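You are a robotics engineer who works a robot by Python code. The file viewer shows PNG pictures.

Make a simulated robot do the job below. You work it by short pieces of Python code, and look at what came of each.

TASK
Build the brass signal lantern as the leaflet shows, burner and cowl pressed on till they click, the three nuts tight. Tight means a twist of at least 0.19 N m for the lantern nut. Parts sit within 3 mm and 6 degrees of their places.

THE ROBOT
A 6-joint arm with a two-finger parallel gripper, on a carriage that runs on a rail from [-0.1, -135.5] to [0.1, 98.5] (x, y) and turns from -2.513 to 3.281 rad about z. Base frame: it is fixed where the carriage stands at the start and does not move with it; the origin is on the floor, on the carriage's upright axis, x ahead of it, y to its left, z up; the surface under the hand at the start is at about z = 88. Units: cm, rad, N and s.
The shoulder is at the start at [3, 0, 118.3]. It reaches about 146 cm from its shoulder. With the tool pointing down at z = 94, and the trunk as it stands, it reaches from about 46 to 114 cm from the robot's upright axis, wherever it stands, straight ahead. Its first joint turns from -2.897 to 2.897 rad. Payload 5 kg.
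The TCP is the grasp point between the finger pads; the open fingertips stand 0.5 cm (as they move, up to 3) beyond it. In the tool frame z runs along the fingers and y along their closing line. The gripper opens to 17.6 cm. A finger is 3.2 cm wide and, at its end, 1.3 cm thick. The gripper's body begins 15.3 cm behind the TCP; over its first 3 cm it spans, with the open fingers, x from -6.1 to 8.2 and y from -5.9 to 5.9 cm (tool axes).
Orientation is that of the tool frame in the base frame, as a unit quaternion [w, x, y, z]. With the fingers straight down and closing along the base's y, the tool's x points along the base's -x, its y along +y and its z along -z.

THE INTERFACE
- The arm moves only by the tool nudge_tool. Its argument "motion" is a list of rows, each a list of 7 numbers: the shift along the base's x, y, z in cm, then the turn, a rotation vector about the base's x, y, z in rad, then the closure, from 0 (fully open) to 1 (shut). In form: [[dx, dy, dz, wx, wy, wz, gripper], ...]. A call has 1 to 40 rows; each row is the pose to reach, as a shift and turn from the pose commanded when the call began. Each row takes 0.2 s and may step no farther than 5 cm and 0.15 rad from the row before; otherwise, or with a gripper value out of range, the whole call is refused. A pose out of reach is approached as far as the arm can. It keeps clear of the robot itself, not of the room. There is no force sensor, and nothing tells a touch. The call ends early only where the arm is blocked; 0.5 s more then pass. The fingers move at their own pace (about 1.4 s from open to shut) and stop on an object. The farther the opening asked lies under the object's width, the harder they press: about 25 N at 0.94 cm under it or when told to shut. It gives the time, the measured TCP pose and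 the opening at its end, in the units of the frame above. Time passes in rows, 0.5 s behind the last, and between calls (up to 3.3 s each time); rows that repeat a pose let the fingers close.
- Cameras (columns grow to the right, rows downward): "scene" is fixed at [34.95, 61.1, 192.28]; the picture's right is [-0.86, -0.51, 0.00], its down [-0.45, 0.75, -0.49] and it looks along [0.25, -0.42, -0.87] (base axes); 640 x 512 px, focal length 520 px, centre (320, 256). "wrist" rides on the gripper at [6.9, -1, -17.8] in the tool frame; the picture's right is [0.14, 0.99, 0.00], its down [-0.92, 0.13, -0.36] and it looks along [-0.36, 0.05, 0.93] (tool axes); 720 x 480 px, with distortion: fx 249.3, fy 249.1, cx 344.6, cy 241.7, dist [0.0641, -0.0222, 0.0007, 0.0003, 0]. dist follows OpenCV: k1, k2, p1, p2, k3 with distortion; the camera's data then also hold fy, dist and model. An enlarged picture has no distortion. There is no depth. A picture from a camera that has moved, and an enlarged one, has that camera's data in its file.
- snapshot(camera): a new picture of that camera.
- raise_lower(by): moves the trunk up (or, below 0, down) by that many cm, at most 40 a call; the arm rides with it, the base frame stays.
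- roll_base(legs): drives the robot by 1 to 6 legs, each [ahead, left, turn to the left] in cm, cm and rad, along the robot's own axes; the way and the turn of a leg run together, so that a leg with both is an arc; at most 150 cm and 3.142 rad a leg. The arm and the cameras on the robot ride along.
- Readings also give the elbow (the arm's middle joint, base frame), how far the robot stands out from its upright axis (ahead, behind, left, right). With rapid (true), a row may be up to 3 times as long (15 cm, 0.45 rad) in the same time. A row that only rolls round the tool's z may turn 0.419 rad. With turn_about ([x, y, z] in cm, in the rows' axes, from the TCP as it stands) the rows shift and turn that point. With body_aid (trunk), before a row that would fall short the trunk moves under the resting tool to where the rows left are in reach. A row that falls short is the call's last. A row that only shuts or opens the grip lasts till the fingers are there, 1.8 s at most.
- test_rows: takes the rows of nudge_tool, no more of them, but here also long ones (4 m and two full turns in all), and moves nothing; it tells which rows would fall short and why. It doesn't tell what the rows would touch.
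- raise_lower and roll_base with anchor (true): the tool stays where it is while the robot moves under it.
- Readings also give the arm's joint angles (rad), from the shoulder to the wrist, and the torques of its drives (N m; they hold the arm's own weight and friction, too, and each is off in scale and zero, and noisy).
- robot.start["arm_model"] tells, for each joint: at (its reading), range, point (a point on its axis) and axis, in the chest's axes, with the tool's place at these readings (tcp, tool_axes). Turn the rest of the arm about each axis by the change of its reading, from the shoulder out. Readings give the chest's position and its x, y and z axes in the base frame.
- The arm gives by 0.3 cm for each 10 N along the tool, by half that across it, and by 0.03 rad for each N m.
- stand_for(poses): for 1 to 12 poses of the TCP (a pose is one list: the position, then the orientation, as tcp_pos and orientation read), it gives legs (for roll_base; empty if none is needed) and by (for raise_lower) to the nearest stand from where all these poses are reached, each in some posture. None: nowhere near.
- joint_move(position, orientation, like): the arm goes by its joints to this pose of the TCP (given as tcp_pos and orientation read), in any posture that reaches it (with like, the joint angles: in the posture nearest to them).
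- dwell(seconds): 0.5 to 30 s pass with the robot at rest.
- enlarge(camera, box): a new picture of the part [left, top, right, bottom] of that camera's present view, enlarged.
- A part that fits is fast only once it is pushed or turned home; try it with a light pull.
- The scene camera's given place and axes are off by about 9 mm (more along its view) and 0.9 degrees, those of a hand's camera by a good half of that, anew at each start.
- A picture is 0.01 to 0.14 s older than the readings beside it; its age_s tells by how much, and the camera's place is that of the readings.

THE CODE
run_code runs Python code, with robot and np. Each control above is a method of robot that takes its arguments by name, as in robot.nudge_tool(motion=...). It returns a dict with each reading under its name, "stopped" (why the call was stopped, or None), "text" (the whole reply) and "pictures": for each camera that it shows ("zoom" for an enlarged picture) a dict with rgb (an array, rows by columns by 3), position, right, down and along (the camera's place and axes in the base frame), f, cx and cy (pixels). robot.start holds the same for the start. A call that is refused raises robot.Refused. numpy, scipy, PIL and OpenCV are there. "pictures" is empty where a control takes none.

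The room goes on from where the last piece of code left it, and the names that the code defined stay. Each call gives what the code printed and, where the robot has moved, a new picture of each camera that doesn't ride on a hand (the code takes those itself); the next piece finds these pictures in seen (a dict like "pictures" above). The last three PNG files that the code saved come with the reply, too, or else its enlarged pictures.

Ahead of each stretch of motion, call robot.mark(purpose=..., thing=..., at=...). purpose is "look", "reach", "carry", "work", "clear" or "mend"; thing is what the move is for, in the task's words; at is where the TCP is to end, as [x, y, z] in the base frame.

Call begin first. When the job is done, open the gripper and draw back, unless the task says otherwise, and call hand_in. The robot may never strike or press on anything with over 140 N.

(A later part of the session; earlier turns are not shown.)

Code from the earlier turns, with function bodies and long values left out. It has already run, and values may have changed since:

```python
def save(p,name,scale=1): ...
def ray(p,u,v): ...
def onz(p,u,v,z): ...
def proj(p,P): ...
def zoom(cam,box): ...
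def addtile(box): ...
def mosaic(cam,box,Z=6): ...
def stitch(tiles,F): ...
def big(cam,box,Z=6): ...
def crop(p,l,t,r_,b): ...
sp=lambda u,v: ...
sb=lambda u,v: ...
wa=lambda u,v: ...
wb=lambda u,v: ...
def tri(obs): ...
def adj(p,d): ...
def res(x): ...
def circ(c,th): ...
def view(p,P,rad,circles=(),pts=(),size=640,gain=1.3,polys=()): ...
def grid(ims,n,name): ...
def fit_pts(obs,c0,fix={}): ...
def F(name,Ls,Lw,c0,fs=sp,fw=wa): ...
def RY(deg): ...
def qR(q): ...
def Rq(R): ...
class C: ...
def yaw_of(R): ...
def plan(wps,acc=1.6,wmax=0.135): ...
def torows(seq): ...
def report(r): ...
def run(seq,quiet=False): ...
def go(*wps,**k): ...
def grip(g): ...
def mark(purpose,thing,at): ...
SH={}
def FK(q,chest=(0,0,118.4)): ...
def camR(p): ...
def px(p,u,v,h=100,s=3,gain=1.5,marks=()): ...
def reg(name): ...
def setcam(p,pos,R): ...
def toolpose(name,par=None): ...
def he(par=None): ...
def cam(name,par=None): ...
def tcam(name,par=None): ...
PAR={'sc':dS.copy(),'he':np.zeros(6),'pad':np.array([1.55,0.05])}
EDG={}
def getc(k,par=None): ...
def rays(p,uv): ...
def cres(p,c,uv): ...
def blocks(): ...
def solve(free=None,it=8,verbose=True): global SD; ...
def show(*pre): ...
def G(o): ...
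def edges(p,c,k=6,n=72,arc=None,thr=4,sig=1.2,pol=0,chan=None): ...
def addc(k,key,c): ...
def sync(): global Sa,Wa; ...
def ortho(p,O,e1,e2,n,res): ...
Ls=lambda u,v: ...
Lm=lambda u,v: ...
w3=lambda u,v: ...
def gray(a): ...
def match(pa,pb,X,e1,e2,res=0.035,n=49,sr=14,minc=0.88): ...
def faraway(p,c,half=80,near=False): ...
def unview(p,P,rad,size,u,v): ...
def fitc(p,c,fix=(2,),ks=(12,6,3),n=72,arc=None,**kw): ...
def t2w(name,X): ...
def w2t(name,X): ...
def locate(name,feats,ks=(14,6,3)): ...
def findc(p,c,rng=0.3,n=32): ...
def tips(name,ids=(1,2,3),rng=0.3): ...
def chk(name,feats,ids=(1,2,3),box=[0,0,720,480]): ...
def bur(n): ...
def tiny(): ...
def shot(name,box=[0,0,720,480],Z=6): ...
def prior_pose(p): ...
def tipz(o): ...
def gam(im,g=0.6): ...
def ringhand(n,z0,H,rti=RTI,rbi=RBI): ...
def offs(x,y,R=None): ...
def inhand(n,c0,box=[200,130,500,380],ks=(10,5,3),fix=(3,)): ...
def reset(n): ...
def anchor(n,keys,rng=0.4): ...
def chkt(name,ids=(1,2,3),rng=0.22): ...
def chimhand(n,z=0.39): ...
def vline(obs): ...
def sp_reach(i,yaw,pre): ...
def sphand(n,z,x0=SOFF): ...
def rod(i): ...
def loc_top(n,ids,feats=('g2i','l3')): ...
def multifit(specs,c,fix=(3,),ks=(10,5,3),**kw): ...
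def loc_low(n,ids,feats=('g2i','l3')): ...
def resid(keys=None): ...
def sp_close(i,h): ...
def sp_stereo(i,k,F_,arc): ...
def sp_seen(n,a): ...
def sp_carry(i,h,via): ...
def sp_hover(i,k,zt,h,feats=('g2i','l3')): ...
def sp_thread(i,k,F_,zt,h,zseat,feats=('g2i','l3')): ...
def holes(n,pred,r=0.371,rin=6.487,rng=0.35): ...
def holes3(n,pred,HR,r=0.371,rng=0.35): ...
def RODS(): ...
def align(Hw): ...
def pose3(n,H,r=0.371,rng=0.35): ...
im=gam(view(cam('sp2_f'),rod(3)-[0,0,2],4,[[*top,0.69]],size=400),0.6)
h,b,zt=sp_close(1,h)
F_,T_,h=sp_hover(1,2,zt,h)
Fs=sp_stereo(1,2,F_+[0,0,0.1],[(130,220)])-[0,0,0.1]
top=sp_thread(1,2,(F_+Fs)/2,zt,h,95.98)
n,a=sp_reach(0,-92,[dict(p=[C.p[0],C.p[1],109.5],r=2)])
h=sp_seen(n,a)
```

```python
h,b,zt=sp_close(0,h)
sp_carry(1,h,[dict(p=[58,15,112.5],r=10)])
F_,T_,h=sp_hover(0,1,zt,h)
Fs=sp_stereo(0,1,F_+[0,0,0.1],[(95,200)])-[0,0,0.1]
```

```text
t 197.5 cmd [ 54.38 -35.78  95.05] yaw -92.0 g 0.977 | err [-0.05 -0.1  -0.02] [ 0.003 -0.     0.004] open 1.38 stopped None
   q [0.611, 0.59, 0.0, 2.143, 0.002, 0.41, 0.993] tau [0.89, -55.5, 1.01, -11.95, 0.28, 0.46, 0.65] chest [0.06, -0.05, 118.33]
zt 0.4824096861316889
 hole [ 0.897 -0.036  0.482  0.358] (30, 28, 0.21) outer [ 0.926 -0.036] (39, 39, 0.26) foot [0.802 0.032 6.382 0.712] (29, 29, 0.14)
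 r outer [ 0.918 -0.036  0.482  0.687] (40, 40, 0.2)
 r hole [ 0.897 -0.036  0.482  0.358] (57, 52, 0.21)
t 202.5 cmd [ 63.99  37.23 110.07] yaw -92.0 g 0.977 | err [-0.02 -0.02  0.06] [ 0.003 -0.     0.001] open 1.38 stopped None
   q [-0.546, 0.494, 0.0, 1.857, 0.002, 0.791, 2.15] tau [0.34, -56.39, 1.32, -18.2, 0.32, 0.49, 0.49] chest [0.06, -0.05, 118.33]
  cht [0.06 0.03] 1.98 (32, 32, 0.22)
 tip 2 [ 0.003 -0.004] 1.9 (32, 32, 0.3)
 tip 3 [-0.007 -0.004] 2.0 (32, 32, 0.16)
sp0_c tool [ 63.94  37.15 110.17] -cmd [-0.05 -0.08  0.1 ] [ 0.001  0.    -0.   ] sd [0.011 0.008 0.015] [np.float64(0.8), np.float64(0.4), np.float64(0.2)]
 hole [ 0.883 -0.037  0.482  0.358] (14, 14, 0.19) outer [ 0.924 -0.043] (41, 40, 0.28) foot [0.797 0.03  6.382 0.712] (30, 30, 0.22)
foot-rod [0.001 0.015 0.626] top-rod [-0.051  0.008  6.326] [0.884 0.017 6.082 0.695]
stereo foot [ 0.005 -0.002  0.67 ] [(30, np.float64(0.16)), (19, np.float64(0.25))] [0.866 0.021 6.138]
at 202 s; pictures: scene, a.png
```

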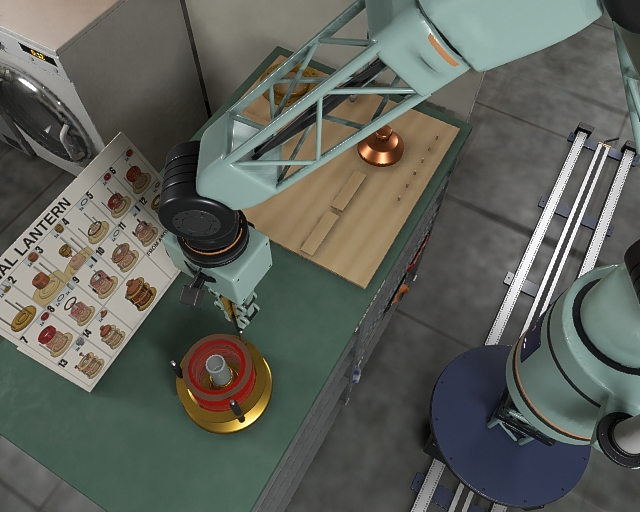

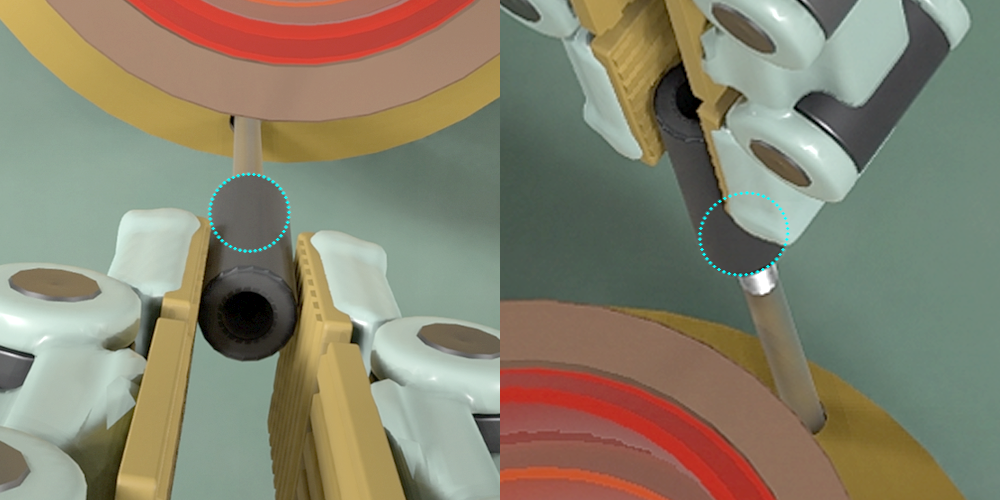

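```python
top=sp_thread(0,1,(F_+Fs)/2,zt,h,95.98)
assert top[2]<101.85
mark('clear','spacer',C.p)
grip(G(2.8))
for i in(1,2,3):addc('th%d'%i,'th%d'%i,[*PAR['P:tp%d'%i],0.371])
tc=np.mean([PAR['P:tp%d'%i] for i in(1,2,3)],0);print(tc)
addc('tpo','tp',[*tc,8.29]);addc('tci','tp',[tc[0],tc[1],91.0,4.95]);addc('tco','tp',[tc[0],tc[1],91.0,5.3])
for kk in(10,5,3):
    for s,hs in(('S0',(1,2,3)),('w0',(1,2,3)),('w26',(3,)),('g_a',(3,))):
        p=cam(s)
        for i in hs:
            c=findc(p,getc('th%d'%i),0.2 if kk==10 else 0.08)
            if c is not None:EDG[s,'th%d'%i]=(edges(p,c,3,20),2.0)
        if s in('S0','w0'):EDG[s,'tpo']=(edges(p,getc('tpo'),kk,60,faraway(p,tc,70),thr=10),2.5)
        if s!='w26':EDG[s,'tci']=(edges(p,getc('tci'),kk,60,faraway(p,tc,50,True),thr=10),2.5)
    solve(lambda q:q[:4] in('C:th','Z:th','C:tp','Z:tp','Z:tc'),verbose=False)
for k in('th1','th2','th3','tpo','tci'):print(k,getc(k))
c=getc('tci')
cs=[getc('tpo'),c,[c[0],c[1],c[2],5.3],[c[0],c[1],88.67,8.29]]
grid([gam(view(cam('g_a'),[c[0]-1,c[1]+5,90],5,cs,size=750,gain=1.5),0.7),gam(view(cam('w26'),[c[0]-3,c[1]+4,90],6,cs,size=750,gain=1.5),0.7)],2,'a.png')
```

```text
t 203.6 cmd [ 63.99  37.22 108.87] yaw -92.0 g 0.977 | err [-0.07 -0.25  0.02] [0.    0.003 0.001] open 1.38 stopped None
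   q [-0.546, 0.506, 0.0, 1.869, 0.002, 0.766, 2.15] tau [0.47, -56.57, 0.79, -17.87, 0.31, 0.48, 0.47] chest [0.07, -0.04, 118.33]
  cht [ 0.04 -0.07] 2.0 (32, 32, 0.19)
 tip 2 [-0.005 -0.009] 1.9 (31, 31, 0.3)
 tip 3 [-0.008 -0.006] 2.0 (32, 32, 0.14)
sp0_d tool [ 63.93  37.05 108.95] -cmd [-0.06 -0.17  0.08] [0.001 0.001 0.   ] sd [0.01  0.007 0.014] [np.float64(0.6), np.float64(0.3), np.float64(0.3)]
 hole [ 0.881 -0.036  0.482  0.358] (15, 15, 0.21) outer [ 0.92  -0.041] (40, 40, 0.26) foot [0.804 0.026 6.382 0.712] (30, 30, 0.2)
top-rod [-0.066 -0.092  5.102]
t 205.3 cmd [ 64.03  37.29 102.  ] yaw -92.0 g 0.977 | err [-0.05 -0.01  0.2 ] [0.    0.003 0.004] open 1.38 stopped None
   q [-0.546, 0.581, 0.0, 1.911, 0.002, 0.651, 2.149] tau [1.3, -58.72, 1.22, -17.89, 0.12, -0.68, 0.64] chest [0.06, -0.05, 118.33]
 tip 1 [-0.048 -0.007] 1.55 (31, 30, 0.29)
sp0_e tool [ 64.04  37.17 102.16] -cmd [ 0.01 -0.12  0.16] [0.001 0.002 0.002] sd [0.006 0.003 0.011] [np.float64(0.4), np.float64(0.5)]
spacer top [ 64.032  38.05  101.679]
t 205.8 cmd [ 64.03  37.29 102.  ] yaw -92.0 g 0.841 | err [ 0.04 -0.2   0.02] [0.    0.003 0.004] open 2.82 stopped None
   q [-0.546, 0.583, 0.0, 1.911, 0.002, 0.649, 2.149] tau [0.64, -59.12, 1.82, -15.54, 0.28, 0.34, 0.56] chest [0.05, -0.05, 118.33]
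[ 97.517 -32.709  89.33 ]
th1 [104.83  -32.644  89.424   0.357]
th2 [ 93.721 -39.039  89.429   0.359]
th3 [ 93.752 -26.214  89.414   0.37 ]
tpo [ 97.595 -32.733  89.2     8.591]
tci [ 97.595 -32.733  91.084   5.081]
at 206 s; pictures: scene, a.png
```

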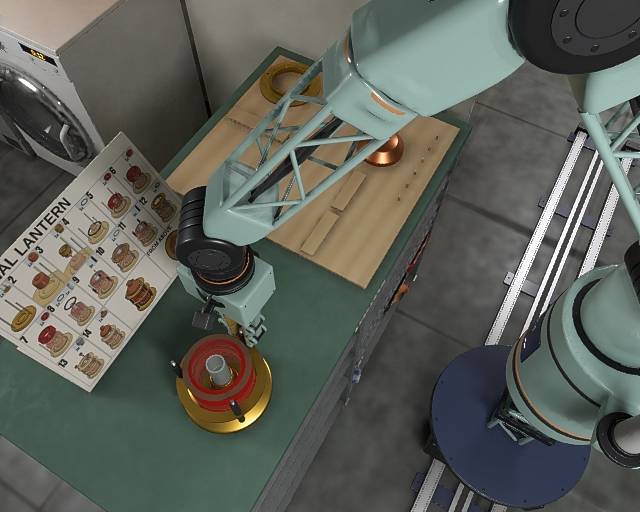

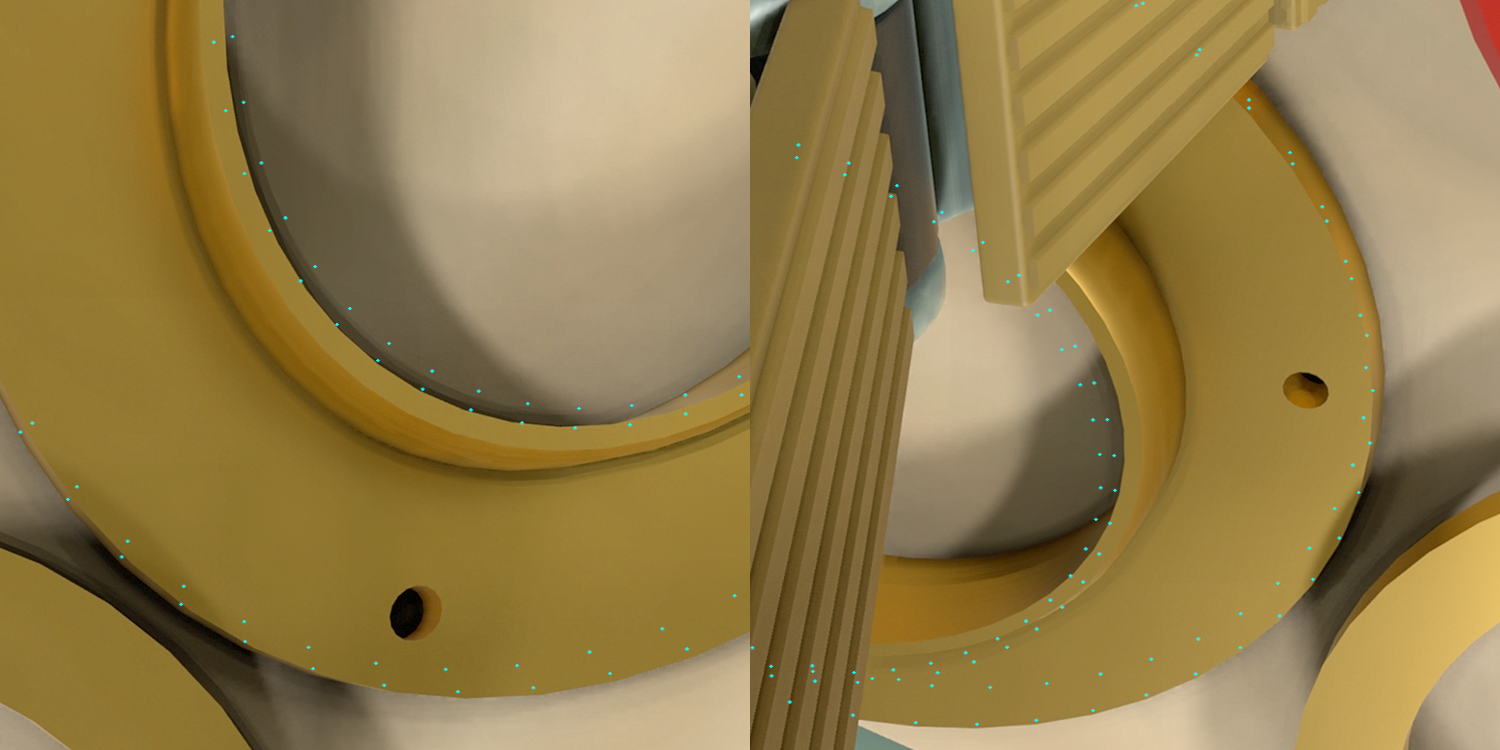

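```python
TH=np.array([getc('th%d'%i)[:3] for i in(1,2,3)]);tc=TH.mean(0)
for k in[k for k in EDG if k[1] in('tci','tpo')]:del EDG[k]
ci=multifit([(cam(s),faraway(cam(s),tc,50,True)) for s in('S0','w0','g_a')],[tc[0],tc[1],90.7,5.05],fix=(0,1),ks=(16,8,4),thr=10);print(tc,ci,multifit.q)
co=multifit([(cam(s),faraway(cam(s),tc,40,True)) for s in('S0','w0','g_a')],[tc[0],tc[1],89.42,5.45],fix=(0,1,2),ks=(10,5,3),thr=4);print(co,multifit.q)
PAR['C:tp']=tc[:2].copy();PAR['Z:tci']=ci[2:].copy()
print(tipz(10.8),tipz(12.4))
tg=np.array([tc[0]+0.04,tc[1]+0.15,89.42+0.2+tipz(10.8)])
seq=plan([dict(p=[C.p[0],C.p[1],109.5],r=2.5),dict(p=[tg[0],tg[1],104],r=7,g=G(12.6),yaw=-120),dict(p=tg+[0,0,1.5],v=3,r=0),dict(p=tg,v=1)])
print(len(seq),robot.test_rows(motion=torows(seq))['text'])
mark('reach','top plate',tg);run(seq)
shot('t_a');reg('t_a');anchor('t_a',['th1','th2','th3'])
print(toolpose('t_a')[0],toolpose('t_a')[0]-C.p,w2t('t_a',tc))
p=cam('t_a');ci2=fitc(p,ci,fix=(0,1),ks=(8,4));print(ci2,fitc.q)
grid([gam(view(p,tc,10,[ci2,co],size=800),0.8)],1,'a.png')
```

```text
[ 97.434 -32.632  89.423] [ 97.434 -32.632  90.629   5.048] [(20, np.float64(0.09)), (20, np.float64(0.11)), (18, np.float64(0.38))]
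[ 97.434 -32.632  89.42    5.409] [(13, np.float64(2.1)), (14, np.float64(1.89)), (16, np.float64(0.5))]
2.4951050413986735 2.1895997586894964
27 every row is in reach
t 211.9 cmd [ 97.47 -32.48  92.12] yaw -120.0 g 0.284 | err [ 0.05 -0.15  0.03] [0.001 0.003 0.   ] open 12.57 stopped None
   q [0.333, 1.038, 0.0, 1.114, 0.0, 0.993, 1.763] tau [1.34, -81.66, 1.15, -20.97, 0.31, 0.5, 0.49] chest [0.06, -0.05, 118.33]
  th1 [0.06 0.02] 2.0 (32, 22, 1.0)
  th2 [0.04 0.02] 2.0 (32, 32, 0.62)
  th3 [0.03 0.01] 2.0 (32, 32, 0.19)
[ 97.472 -32.688  92.105] [-0.003 -0.205 -0.01 ] [ 0.032 -0.052  2.683]
[ 97.434 -32.632  90.621   5.043] (72, 72, 0.27)
at 212 s; pictures: scene, a.png
```

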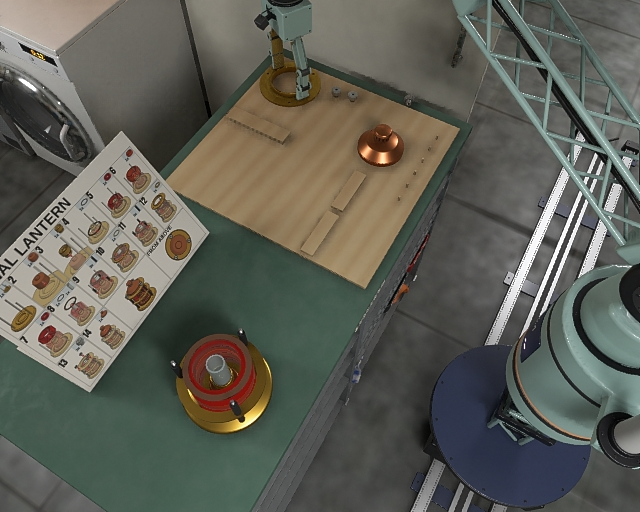

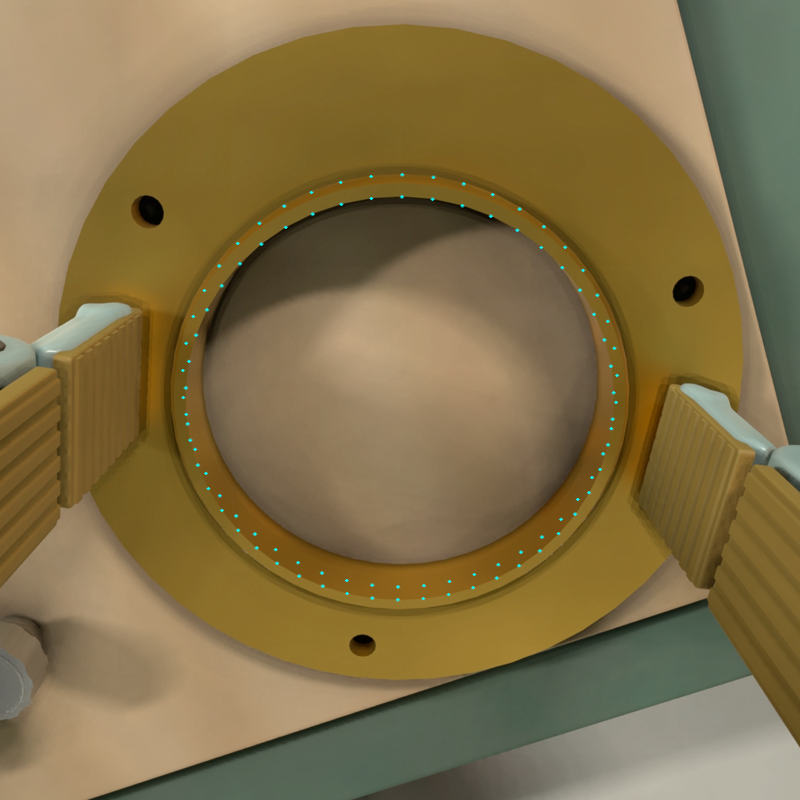

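```python
grip(G(9.6))
shot('t_b');reg('t_b')
H=holes3('t_b',[w2t('t_a',X) for X in TH],7.396,0.371)
ctr=RODS().mean(0)
th,sh,_=align(ctr+RY(-92).apply(H));yw=-92+th+0.05;print(yw)
tg=np.array([ctr[0]+0.03,ctr[1]+0.14,ctr[2]+0.55+H[0,2]+0.75])-offs(*H.mean(0)[:2],RY(yw))
mark('carry','top plate',tg)
go(dict(p=[C.p[0],C.p[1],93.5],v=1.2,r=0),dict(p=[C.p[0],C.p[1],104],r=5,v=3.5),dict(p=[76,14,111],r=10,yaw=-100,v=4),dict(p=[tg[0],tg[1],110.7],r=2,yaw=yw,v=4),dict(p=tg,v=1.5),acc=1.0)
loc_top('t_c',(),('l3',))
H2=pose3('t_c',H);Hw=np.array([t2w('t_c',x) for x in H2]);print(align(Hw))
grid([gam(view(cam('t_c'),ctr,10,[[*x,0.371] for x in Hw]+[getc('cht'),getc('l3')],size=700),0.8)],1,'a.png')
```

```text
t 212.6 cmd [ 97.47 -32.48  92.12] yaw -120.0 g 0.455 | err [ 0.07 -0.1   0.05] [0.001 0.003 0.   ] open 10.8 stopped None
   q [0.332, 1.038, 0.0, 1.112, 0.0, 0.995, 1.765] tau [0.44, -81.8, 0.89, -20.67, 0.29, 1.12, 0.61] chest [0.06, -0.05, 118.33]
 holes [[3.685, 6.393, 2.635], [-7.412, -0.006, 2.661], [3.668, -6.423, 2.685]] centre [-0.02  -0.012  2.66 ] sides [np.float64(12.816), np.float64(12.811), np.float64(12.805)]
-91.87767067341798
t 219.2 cmd [ 64.27  45.57 107.3 ] yaw -91.9 g 0.455 | err [-0.03 -0.11 -0.09] [ 0.     0.    -0.001] open 10.8 stopped None
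   q [-0.639, 0.581, 0.0, 1.761, 0.0, 0.799, 2.246] tau [0.27, -67.46, 1.17, -21.28, 0.21, 0.61, 0.51] chest [0.1, -0.02, 118.33]
  cht [0.02 0.03] 2.0 (32, 32, 0.19)
t_c tool [ 64.29  45.43 107.3 ] -cmd [ 0.02 -0.14 -0.  ] [ 0.    -0.001 -0.004] sd [0.007 0.008 0.02 ] [np.float64(0.2), np.float64(0.1)]
 change in hand [-0.002 -0.005  0.004 -0.001  0.    -0.002] 0.0
(np.float64(0.06334188871875543), array([-0.047,  0.003]), [[0.054, -0.01, 1.309], [0.038, -0.002, 1.266], [0.049, 0.004, 1.234]])
at 219 s; pictures: scene, a.png
```

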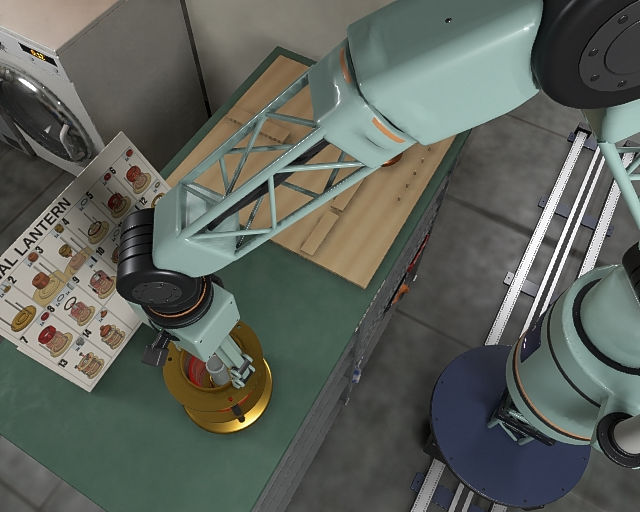

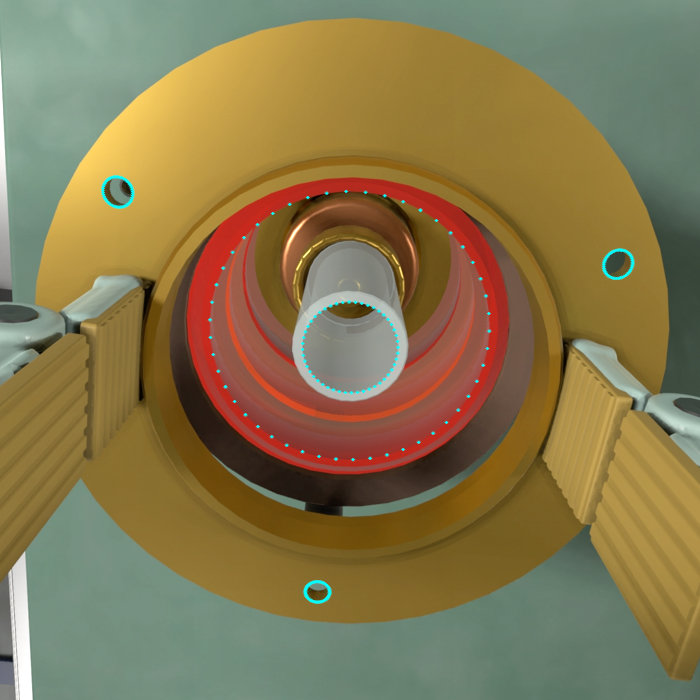

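```python
tg=C.p+[-0.05,0.0,-1.5]
mark('carry','top plate',tg)
go(dict(p=[tg[0],tg[1],C.p[2]-0.3],v=0.6,r=0.2),dict(p=tg,v=0.35))
loc_top('t_d',(1,2,3),('l3',))
Hw=np.array([t2w('t_d',x) for x in H2]);al=align(Hw);print(al)
ims=[gam(view(cam('t_d'),x,1.2,[[*x,0.371]],size=300),0.8) for x in Hw];grid(ims,3,'a.png')
assert toolpose('t_d')[0][2]-C.p[2]<0.2
tg=C.p+[al[1][0]*0.7,al[1][1]*0.7,102.12-Hw[:,2].mean()]
mark('carry','top plate',tg)
go(dict(p=tg,v=0.4))
loc_top('t_e',(1,2,3),('l3',))
ti=fitc(tcam('t_e'),[*H2.mean(0)[:2],H2[:,2].mean()-1.2,5.045],fix=(3,),ks=(6,3));print(ti,fitc.q,t2w('t_e',ti[:3]))
Hw=np.array([t2w('t_e',x) for x in H2]);print(align(Hw),Hw[:,2])
grid(ims+[gam(view(cam('t_e'),x,1.2,[[*x,0.371]],size=300),0.8) for x in Hw],3,'a.png')
```

```text
t 220.5 cmd [ 64.22  45.57 105.8 ] yaw -91.9 g 0.455 | err [-0.05 -0.08 -0.07] [ 0.     0.    -0.001] open 10.8 stopped None
   q [-0.639, 0.595, 0.0, 1.772, 0.0, 0.777, 2.246] tau [0.05, -67.9, 0.25, -21.29, 0.42, 0.5, 0.49] chest [0.1, -0.03, 118.33]
  cht [-0.04 -0.  ] 2.0 (32, 32, 0.16)
 tip 1 [ 0.001 -0.003] 1.57 (29, 28, 0.4)
 tip 2 [-0.009 -0.008] 1.95 (32, 32, 0.24)
 tip 3 [-0.004 -0.02 ] 2.0 (32, 32, 0.22)
t_d tool [ 64.3   45.46 105.82] -cmd [ 0.08 -0.11  0.02] [-0.     0.001 -0.004] sd [0.005 0.005 0.012] [np.float64(0.2), np.float64(0.2)]
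(np.float64(0.06711279810619432), array([-0.049, -0.022]), [[0.057, 0.015, -0.181], [0.04, 0.023, -0.21], [0.051, 0.029, -0.24]])
t 221.3 cmd [ 64.19  45.56 104.77] yaw -91.9 g 0.455 | err [-0.18 -0.11  0.  ] [ 0.     0.    -0.001] open 10.8 stopped None
   q [-0.639, 0.604, 0.0, 1.78, 0.0, 0.757, 2.246] tau [0.42, -66.29, 1.12, -21.58, 0.33, 0.28, 0.45] chest [0.07, -0.04, 118.33]
  cht [-0.09  0.03] 2.0 (32, 32, 0.15)
 tip 1 [ 0.001 -0.018] 1.24 (25, 24, 0.4)
 tip 2 [ 0.01  -0.002] 1.72 (32, 25, 0.25)
 tip 3 [-0.015 -0.009] 2.0 (32, 32, 0.2)
t_e tool [ 64.25  45.39 104.81] -cmd [ 0.06 -0.17  0.04] [ 0.    -0.    -0.004] sd [0.004 0.005 0.011] [np.float64(0.2), np.float64(0.2)]
[-0.032 -0.01   1.485  5.045] (72, 72, 0.27) [ 64.238  45.355 103.323]
(np.float64(0.08583044352803272), array([-0.004,  0.049]), [[0.012, -0.059, -1.188], [-0.008, -0.049, -1.228], [0.007, -0.04, -1.259]]) [102.178 102.138 102.111]
at 221 s; pictures: scene, a.png
```

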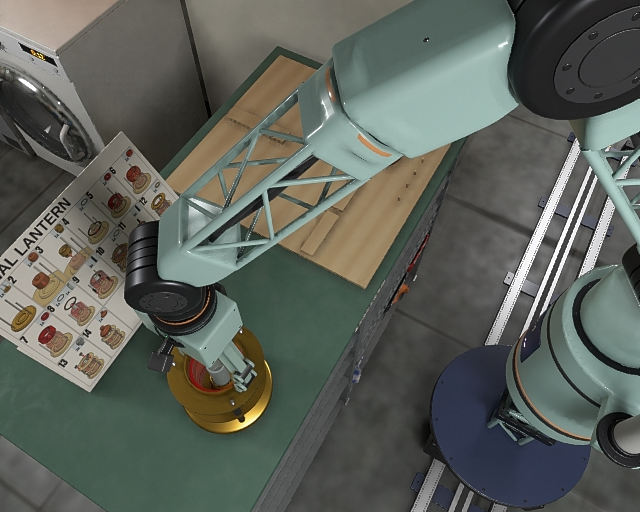

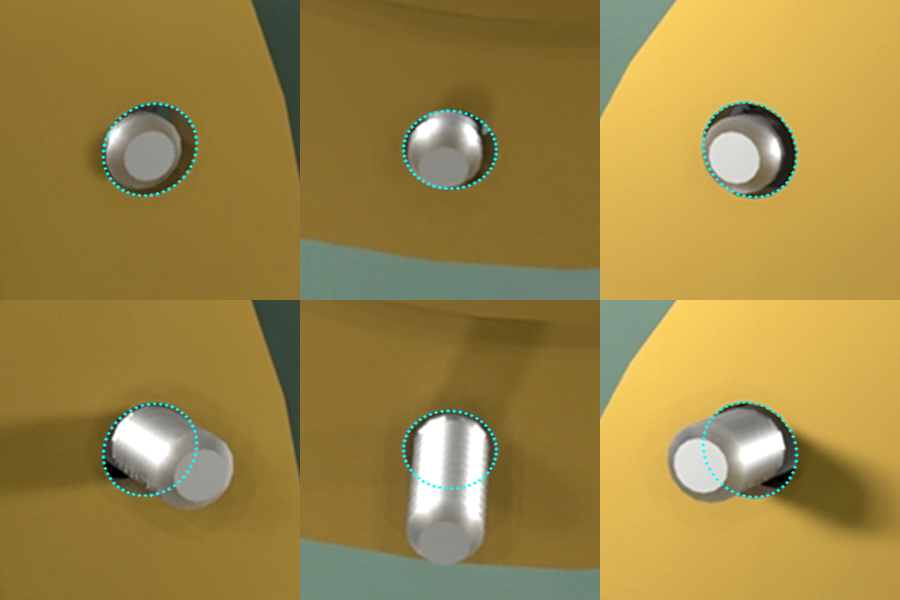

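```python
p1=C.p+[0,0.03,-0.22];mark('carry','top plate',p1)
run([(p1,C.R,C.g),(p1,C.R,C.g),(p1,C.R,C.g)])
mark('clear','top plate',p1)
grip(G(12.0))
loc_top('t_f',(1,2,3),('l3',))
ti=fitc(tcam('t_f'),ti,fix=(3,),ks=(10,5,3));TP=t2w('t_f',ti[:3]);print(ti,fitc.q,TP)
# nuts: shape from the earlier views
n1=PAR['P:nut1'];print(n1)
grid([gam(view(cam(s),[n1[0]-2.2,n1[1],90],4,size=640,gain=1.5),0.7) for s in('w26','g_a','sp0_a')],3,'a.png')
```

```text
t 222.0 cmd [ 64.19  45.59 104.55] yaw -91.9 g 0.455 | err [ 0.04 -0.19  0.35] [-0.001  0.004 -0.004] open 10.8 stopped None
   q [-0.639, 0.607, 0.0, 1.777, 0.0, 0.763, 2.246] tau [1.08, -62.9, 1.17, -18.72, 0.32, -0.29, 0.43] chest [0.06, -0.05, 118.33]
t 222.8 cmd [ 64.19  45.59 104.55] yaw -91.9 g 0.318 | err [ 0.07 -0.07 -0.04] [-0.001  0.001  0.002] open 11.97 stopped None
   q [-0.639, 0.609, 0.0, 1.778, 0.0, 0.756, 2.239] tau [1.12, -61.03, 1.59, -18.11, 0.39, 0.51, 0.44] chest [0.06, -0.05, 118.33]
  cht [ 0.01 -0.01] 2.0 (32, 32, 0.13)
 tip 1 [-0.013 -0.012] 1.26 (26, 25, 0.3)
 tip 2 [ 0.015 -0.016] 1.71 (31, 25, 0.36)
 tip 3 [-0.004 -0.004] 2.0 (32, 32, 0.21)
t_f tool [ 64.28  45.45 104.47] -cmd [ 0.09 -0.14 -0.07] [-0.001  0.002  0.003] sd [0.004 0.005 0.01 ] [np.float64(0.2), np.float64(0.2)]
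[-0.061 -0.032  1.183  5.045] (72, 72, 0.25) [ 64.241  45.39  103.288]
[ 84.49  -35.503  90.914]
at 223 s; pictures: scene, a.png
```

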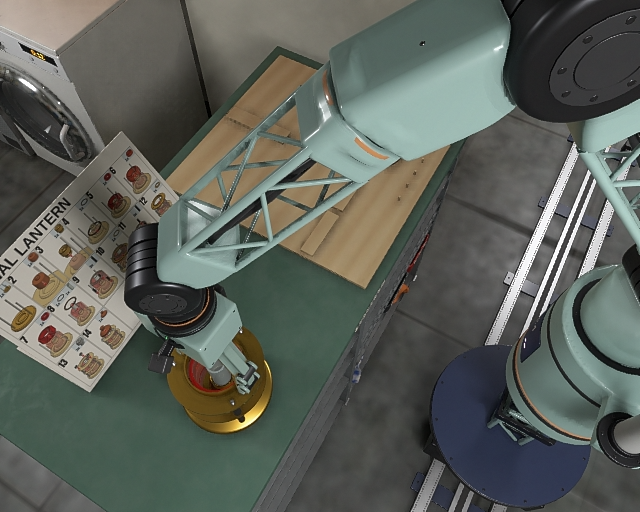

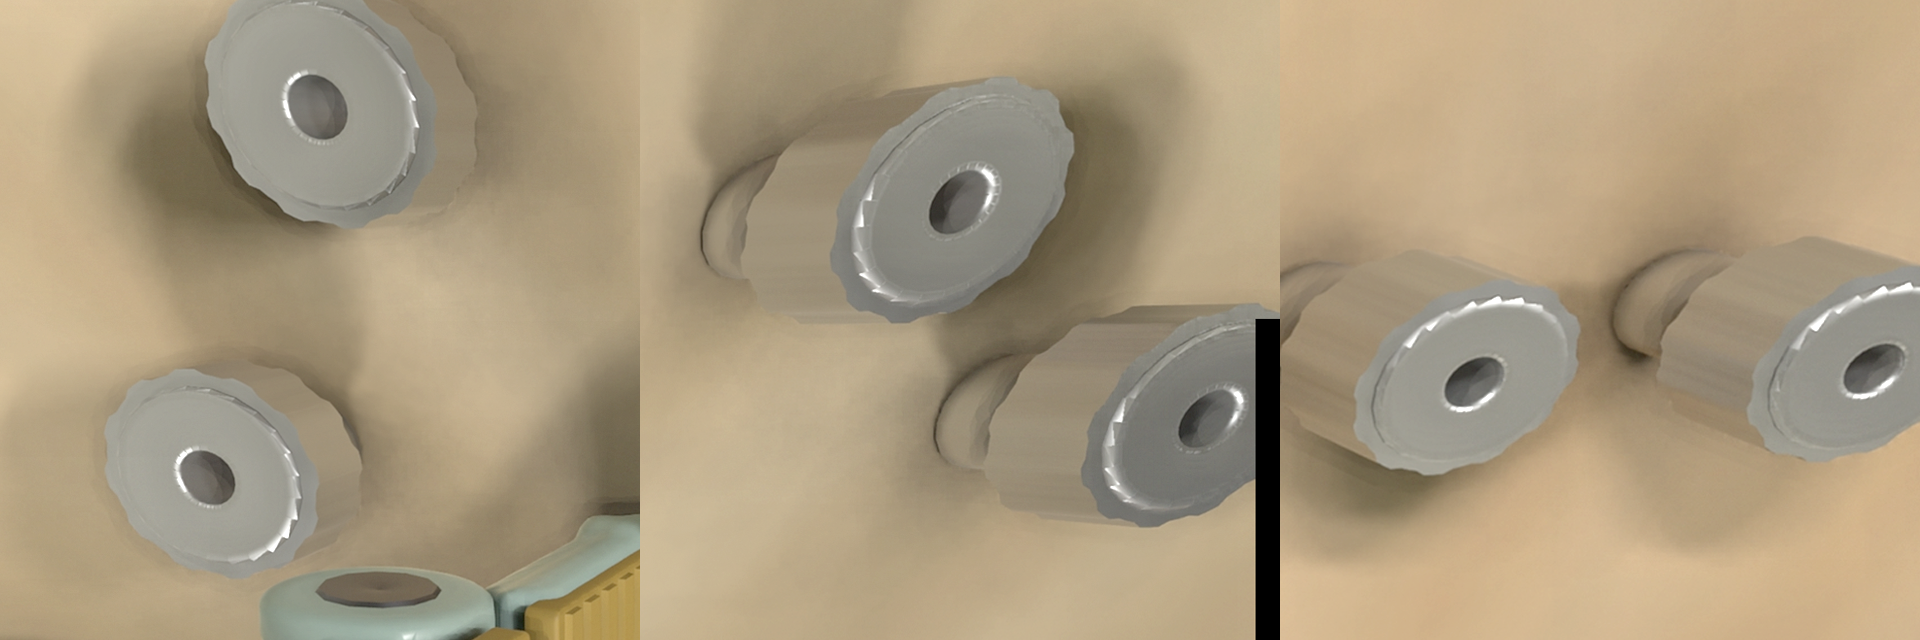

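```python
anchor('sp0_a',['sh0']) if False else None
for j,x in((1,84.49),(2,79.98)):
    addc('nh%d'%j,'n%d'%j,[x,-35.5,91.0,0.36])
    for kk in(0.3,0.1):
        for s in('S0','w26','g_a')+(('w0',) if j==1 else()):
            p=cam(s);c=findc(p,getc('nh%d'%j),kk)
            if c is not None:EDG[s,'nh%d'%j]=(edges(p,c,3,20,arc=faraway(p,c,80,True)),2.0)
        solve(lambda q:q in('C:n%d'%j,'Z:nh%d'%j),verbose=False)
    print(getc('nh%d'%j))
resid(('nh1','nh2'))
c=getc('nh1');V=('S0','w26','g_a')
ft=multifit([(cam(s),faraway(cam(s),c,50,True)) for s in('S0','g_a')],[c[0],c[1],88.7,0.72],fix=(0,1),ks=(8,4),thr=6);print('foot',ft,multifit.q)
kt=multifit([(cam(s),faraway(cam(s),c,85)) for s in V],[c[0],c[1],90.9,1.28],fix=(0,1),ks=(8,5),thr=6);print('knob top',kt,multifit.q)
kb=multifit([(cam(s),faraway(cam(s),c,85,True)) for s in V],[c[0],c[1],89.85,kt[3]],fix=(0,1,3),ks=(10,5),thr=3);print('knob bottom',kb,multifit.q)
grid([gam(view(cam(s),[c[0],c[1],90],2.4,[c,ft,kt,kb],size=500,gain=1.5),0.7) for s in V]+[gam(view(cam(s),PAR['P:nutL']+[0,-1,0],3,size=500,gain=1.5,pts=[PAR['P:nutL']]),0.7) for s in('S2','sp0_a','t_a')],3,'a.png')
```

```text
[ 84.438 -35.401  91.002   0.334]
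[ 79.823 -35.397  91.046   0.458]
S0 nh1 8 0.6 | w26 nh1 8 0.38 | g_a nh1 8 0.24 | w0 nh1 8 0.91 | S0 nh2 7 3.78 | w26 nh2 5 1.09 | g_a nh2 5 1.94 | 
foot [ 84.438 -35.401  88.852   0.773] [(20, np.float64(0.88)), (20, np.float64(0.69))]
knob top [ 84.438 -35.401  90.891   1.297] [(34, np.float64(0.34)), (34, np.float64(1.63)), (34, np.float64(1.43))]
knob bottom [ 84.438 -35.401  89.938   1.297] [(33, np.float64(0.44)), (34, np.float64(1.29)), (33, np.float64(1.89))]
at 223 s; pictures: a.png
```

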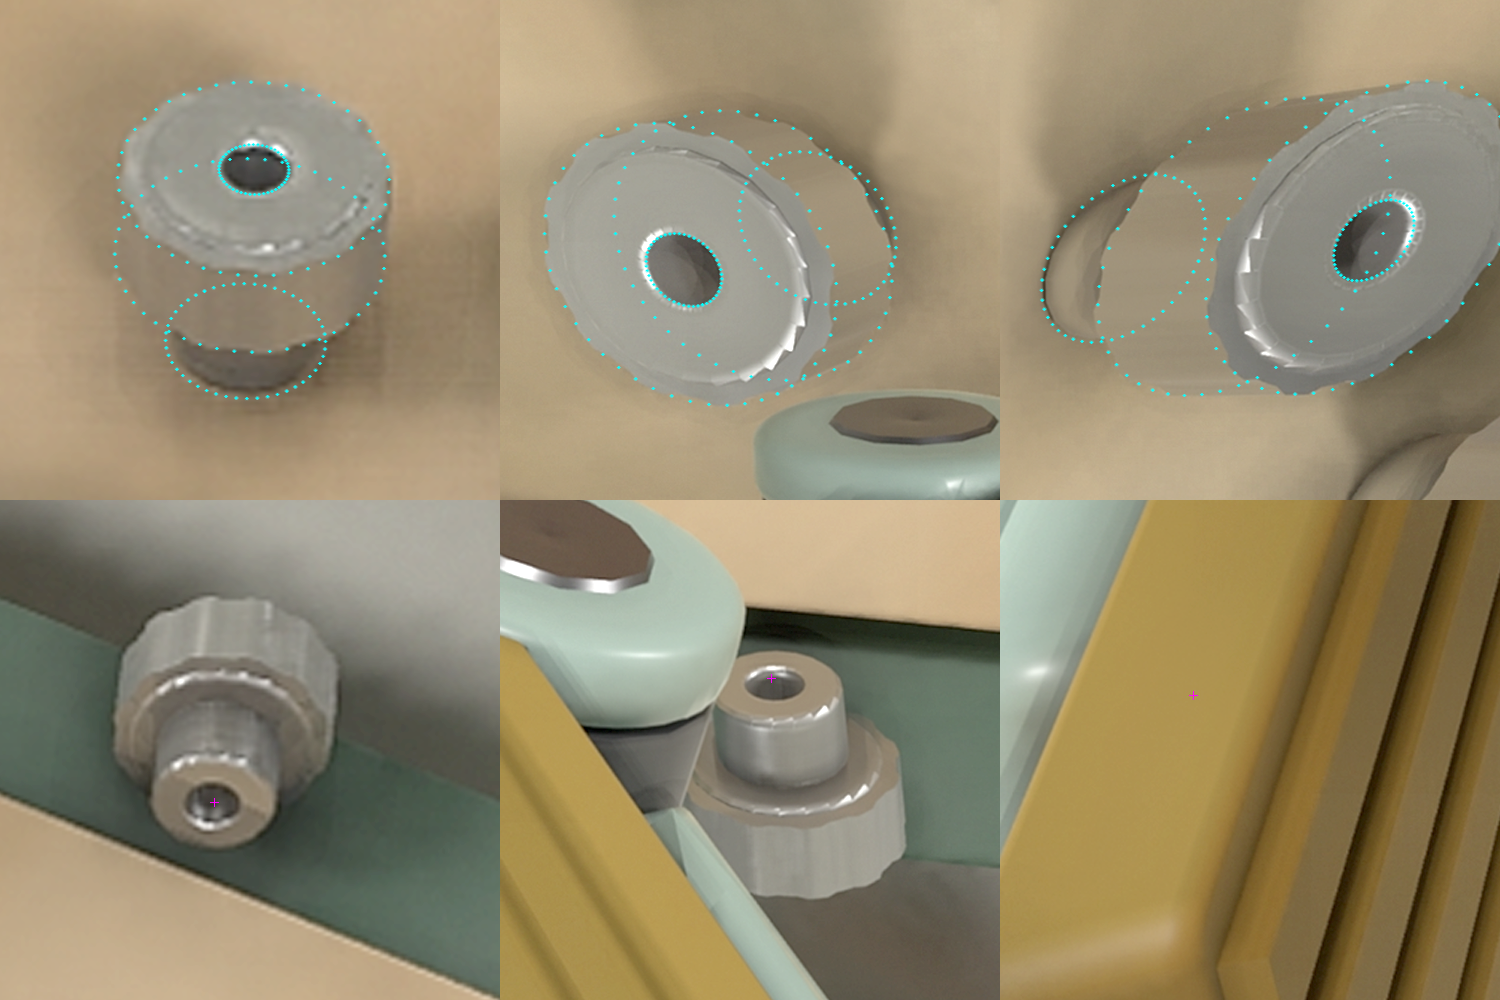

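```python
addc('col','col',[*TP,5.045]);EDG['t_f','col']=(edges(cam('t_f'),getc('col'),3,60),2.0)
rm=fitc(cam('t_f'),[TP[0],TP[1],102.0,8.58],fix=(0,1),ks=(10,5,3),arc=[(-170,-10),(10,170)]);print(rm,fitc.q)
addc('prim','col',rm)
PAR['C:n2']=np.array([79.93,-35.40]);PAR['Z:nh2']=PAR['Z:nh1'].copy()
for s in('S0','w26','g_a'):
    p=cam(s);c=findc(p,getc('nh2'),0.1);EDG[s,'nh2']=(edges(p,c,2,20,arc=faraway(p,c,80,True)),2.0)
solve(lambda q:q in('C:n2',),verbose=False);print(getc('nh2'));resid(('nh2',))
def nut_reach(j,c,yaw,pre):
    tg=np.array([c[0],c[1]+0.14,c[2]+2.08])
    seq=plan(pre+[dict(p=[tg[0],tg[1],102],r=5,g=G(4.2),yaw=yaw),dict(p=tg,v=2.5)])
    t=robot.test_rows(motion=torows(seq[:40]))['text'];assert 'every row' in t,t
    mark('reach','nut',tg);run(seq)
    n='n%d_a'%j;shot(n);reg(n)
    X=w2t(n,c[:3]);a=findc(tcam(n),[*X,0.334],0.4);print('pred',X,'seen',a,round(findc.score,2),fitc.q)
    return n,a
n,a=nut_reach(1,getc('nh1'),10,[dict(p=[C.p[0],C.p[1],109.5],r=2.5)])
grid([gam(view(tcam(n),a[:3],4,[a,[a[0],a[1],a[2]+0.11,1.3]],size=700),0.8)],1,'a.png')
```

```text
[ 64.241  45.39  102.076   8.496] (61, 57, 0.35)
[ 79.983 -35.367  91.002   0.334]
S0 nh2 7 4.09 | w26 nh2 4 0.97 | g_a nh2 4 3.94 | 
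t 228.5 cmd [ 84.44 -35.26  93.08] yaw 10.0 g 0.761 | err [-0.02 -0.19  0.1 ] [ 0.002  0.004 -0.   ] open 4.15 stopped None
   q [0.41, 0.871, 0.0, 1.491, -0.002, 0.784, -0.583] tau [0.09, -74.01, 0.72, -17.84, 0.35, 0.38, 0.57] chest [0.05, -0.05, 118.33]
pred [-0.077  0.046  2.131] seen [-0.187  0.047  2.131  0.334] 1.78 (28, 19, 1.02)
at 228 s; pictures: scene, a.png
```

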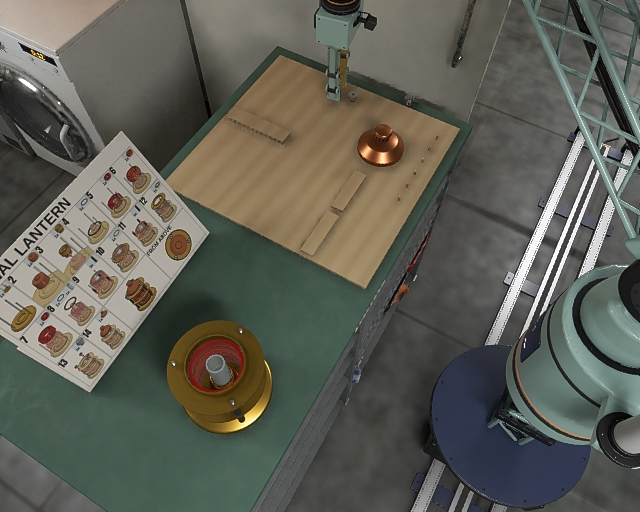

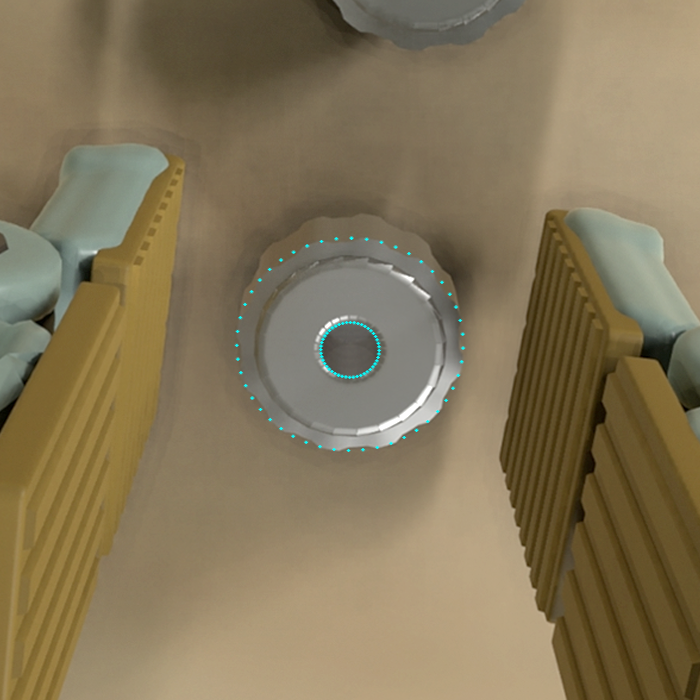

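```python
p=tcam(n)
for r0 in(1.03,1.12,0.40,0.334):
    c=fitc(p,[a[0],a[1],a[2],r0],fix=(2,),ks=(3,2),n=72);print(r0,c,fitc.q)
d=offs(a[0],a[1])-[0,0,0.05]
mark('reach','nut',C.p+d)
run([(C.p+d,C.R,G(3.6)),(C.p+d,C.R,G(1.5))])
shot('n1_b',[250,130,450,330]);reg('n1_b')
p=tcam('n1_b');zn=0.5*(toolpose('n1_b')[0][2]+toolpose('n1_a')[0][2]-0.05)-91.0;print(zn)
a=findc(p,[0,0,zn,0.334],0.3);print(a,fitc.q)
cs=[]
for r0 in(1.03,1.12,0.40,0.334):
    c=fitc(p,[a[0],a[1],a[2],r0],fix=(2,),ks=(3,2),n=72);print(r0,c,fitc.q);cs.append(c)
grid([gam(view(p,a[:3],2.5,cs,size=700),0.8)],1,'a.png')
```

```text
1.03 [-0.178  0.055  2.131  1.05 ] (59, 54, 0.4)
1.12 [-0.17   0.05   2.131  1.103] (72, 68, 0.44)
0.4 [-0.193  0.045  2.131  0.413] (72, 63, 0.32)
0.334 [-0.17   0.047  2.131  0.349] (68, 63, 0.23)
t 229.3 cmd [ 84.61 -35.18  93.03] yaw 10.0 g 0.915 | err [-0.   -0.13  0.12] [-0.     0.004 -0.   ] open 2.58 stopped None
   q [0.408, 0.873, 0.0, 1.489, -0.002, 0.784, -0.581] tau [0.32, -73.75, 1.59, -17.99, 0.26, 0.39, 0.39] chest [0.06, -0.05, 118.33]
2.0961363625665825
[ 0.094 -0.023  2.096  0.334] (31, 24, 0.72)
1.03 [ 0.086 -0.003  2.096  1.044] (64, 56, 0.51)
1.12 [ 0.102 -0.004  2.096  1.102] (65, 61, 0.34)
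0.4 [ 0.073 -0.011  2.096  0.41 ] (67, 56, 0.39)
0.334 [ 0.092 -0.011  2.096  0.347] (71, 67, 0.26)
at 229 s; pictures: scene, a.png
```

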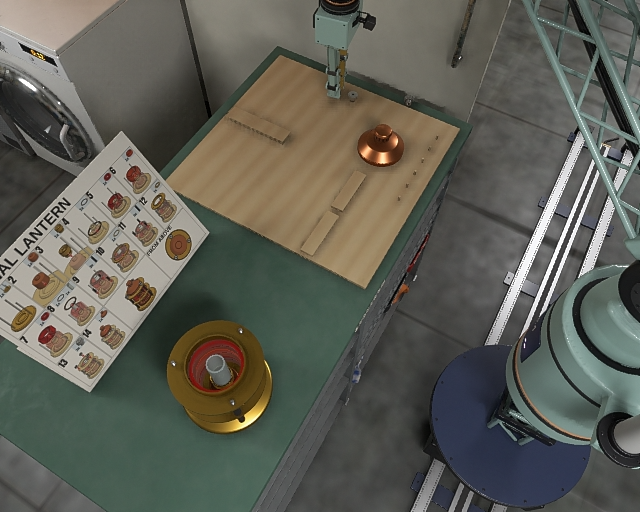

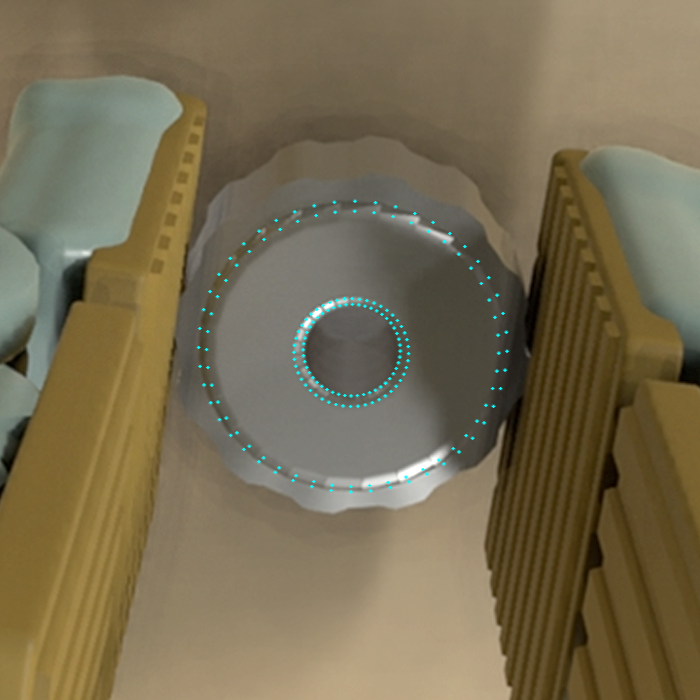

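```python
NH=2.3
def nuthand(n,z,c0=(0,0),rng=0.25):
    if n not in SH:shot(n,[250,130,450,330]);reg(n)
    p=tcam(n);a=findc(p,[c0[0],c0[1],z,0.347],rng);qs=[fitc.q]
    b=fitc(p,[a[0]-0.015,a[1],z,0.41],fix=(2,3),ks=(3,2));qs.append(fitc.q)
    c=fitc(p,[a[0]+0.01,a[1],z,1.102],fix=(2,3),ks=(3,2));qs.append(fitc.q)
    m=np.array([(a[0]-0.015+b[0]+c[0]-0.025)/3,(a[1]+b[1]+c[1])/3,z])
    print(' nut in hand',m,'spread',np.ptp([a[:2]-[0.015,0],b[:2],c[:2]-[0.025,0]],axis=0).round(3),qs);return m
def ystart(k):
    r=rod(k);return np.degrees(2.93+np.arctan2(r[1],r[0]-3))
def nut_carry(k,m):
    y1=ystart(k);y0=yaw_of(C.R)
    tg=rod(k)+[0.02,0.14,0.55+m[2]+NH]-offs(m[0],m[1],RY(y1))
    mid=(C.p+tg)/2
    seq=plan([dict(p=[C.p[0],C.p[1],101],r=4,yaw=y0+0.1*(y1-y0)),dict(p=[mid[0],mid[1],111],r=10,yaw=y0+0.55*(y1-y0)),dict(p=[tg[0],tg[1],111],r=1.8,yaw=y1),dict(p=tg,v=1.5)])
    print(len(seq));t=robot.test_rows(motion=torows(seq[:40]))['text'];assert 'every row' in t,t
    mark('carry','nut',tg);run(seq)
def loc_nut(n,k,feats=('col','prim'),box=[0,0,720,480]):
    shot(n,box);reg(n)
    locate(n,[(f,None) for f in feats],ks=(16,8,4,3)) if False else None
    for kk in(18,8):
        for f in feats:EDG[n,f]=(edges(cam(n),getc(f),kk,72,thr=8),6.0)
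        solve(lambda q:q=='T:'+n,verbose=False)
    tips(n,tuple(j for j in(1,2,3) if j!=k),0.15)
    locate(n,[(f,None) for f in feats],ks=(4,3))
m=nuthand('n1_b',zn)
nut_carry(1,m)
loc_nut('n1_c',1);m=nuthand('n1_c',zn,m)
F_=t2w('n1_c',m+[0,0,NH])-rod(1);print('foot-rod',F_)
grid([gam(view(cam('n1_c'),rod(1),14,[getc('col'),getc('prim'),getc('cht')],size=700),0.8)],1,'a.png')
```

```text
nut in hand [ 0.076 -0.009  2.096] spread [0.006 0.009] [(31, 30, 0.24), (68, 57, 0.39), (65, 60, 0.31)]
29
t 235.6 cmd [ 63.94  38.13 108.31] yaw -160.2 g 0.915 | err [-0.15 -0.26  0.17] [0.004 0.001 0.002] open 2.58 stopped None
   q [-0.555, 0.515, 0.0, 1.864, 0.005, 0.761, -2.939] tau [-0.13, -55.98, 0.8, -17.52, 0.26, 0.37, 0.5] chest [0.04, -0.06, 118.33]
 tip 2 [ 0.016 -0.015] 1.87 (32, 32, 0.34)
 tip 3 [ 0.021 -0.027] 1.78 (27, 27, 0.17)
n1_c tool [ 63.92  37.82 108.36] -cmd [-0.01 -0.31  0.05] [0.004 0.    0.002] sd [0.01  0.007 0.013] [np.float64(0.4), np.float64(0.5)]
 nut in hand [ 0.078 -0.011  2.096] spread [0.007 0.016] [(30, 28, 0.34), (65, 40, 1.16), (58, 51, 0.33)]
foot-rod [ 0.008 -0.149  0.6  ]
at 236 s; pictures: scene, a.png
```

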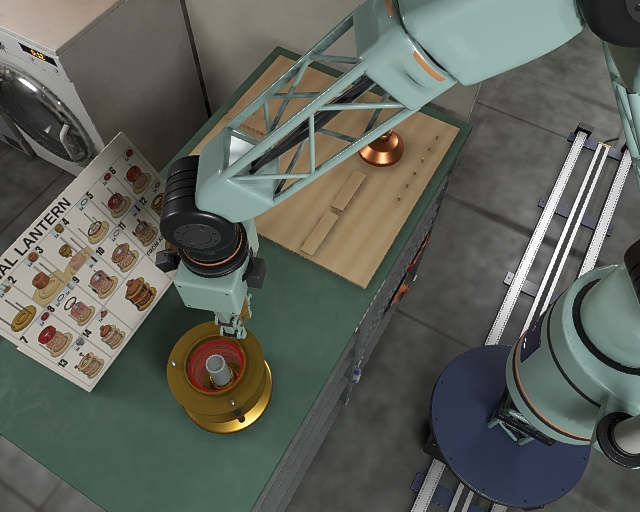

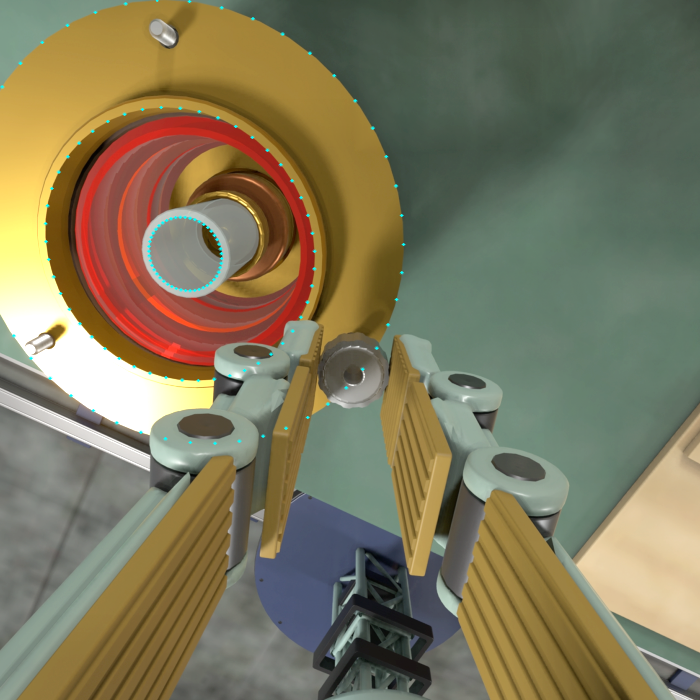

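```python
tg=C.p+[-F_[0],-F_[1],-F_[2]-0.5]
mark('carry','nut',tg)
go(dict(p=[tg[0],tg[1],C.p[2]-0.35],v=0.6,r=0.2),dict(p=tg,v=0.3))
loc_nut('n1_d',1);m2=nuthand('n1_d',zn,m)
F_=t2w('n1_d',m2+[0,0,NH])-rod(1);print('foot-rod',F_);tiny()
```

```text
t 236.6 cmd [ 63.93  38.28 107.21] yaw -160.2 g 0.915 | err [-0.03 -0.17  0.11] [-0.001  0.004 -0.   ] open 2.58 stopped None
   q [-0.557, 0.531, 0.0, 1.866, 0.003, 0.749, -2.934] tau [-0.26, -58.46, 1.14, -18.83, 0.58, -0.23, 0.5] chest [0.06, -0.05, 118.33]
 tip 2 [ 0.026 -0.023] 1.83 (32, 32, 0.39)
 tip 3 [ 0.033 -0.006] 1.9 (30, 28, 0.09)
n1_d tool [ 63.96  38.03 107.28] -cmd [ 0.03 -0.25  0.07] [-0.001  0.003  0.001] sd [0.009 0.007 0.012] [np.float64(0.3), np.float64(0.6)]
 nut in hand [ 0.085 -0.005  2.096] spread [0.026 0.03 ] [(32, 28, 0.43), (63, 50, 0.66), (57, 52, 0.33)]
foot-rod [ 0.043  0.032 -0.484]
at 237 s; pictures: scene, z.png
```

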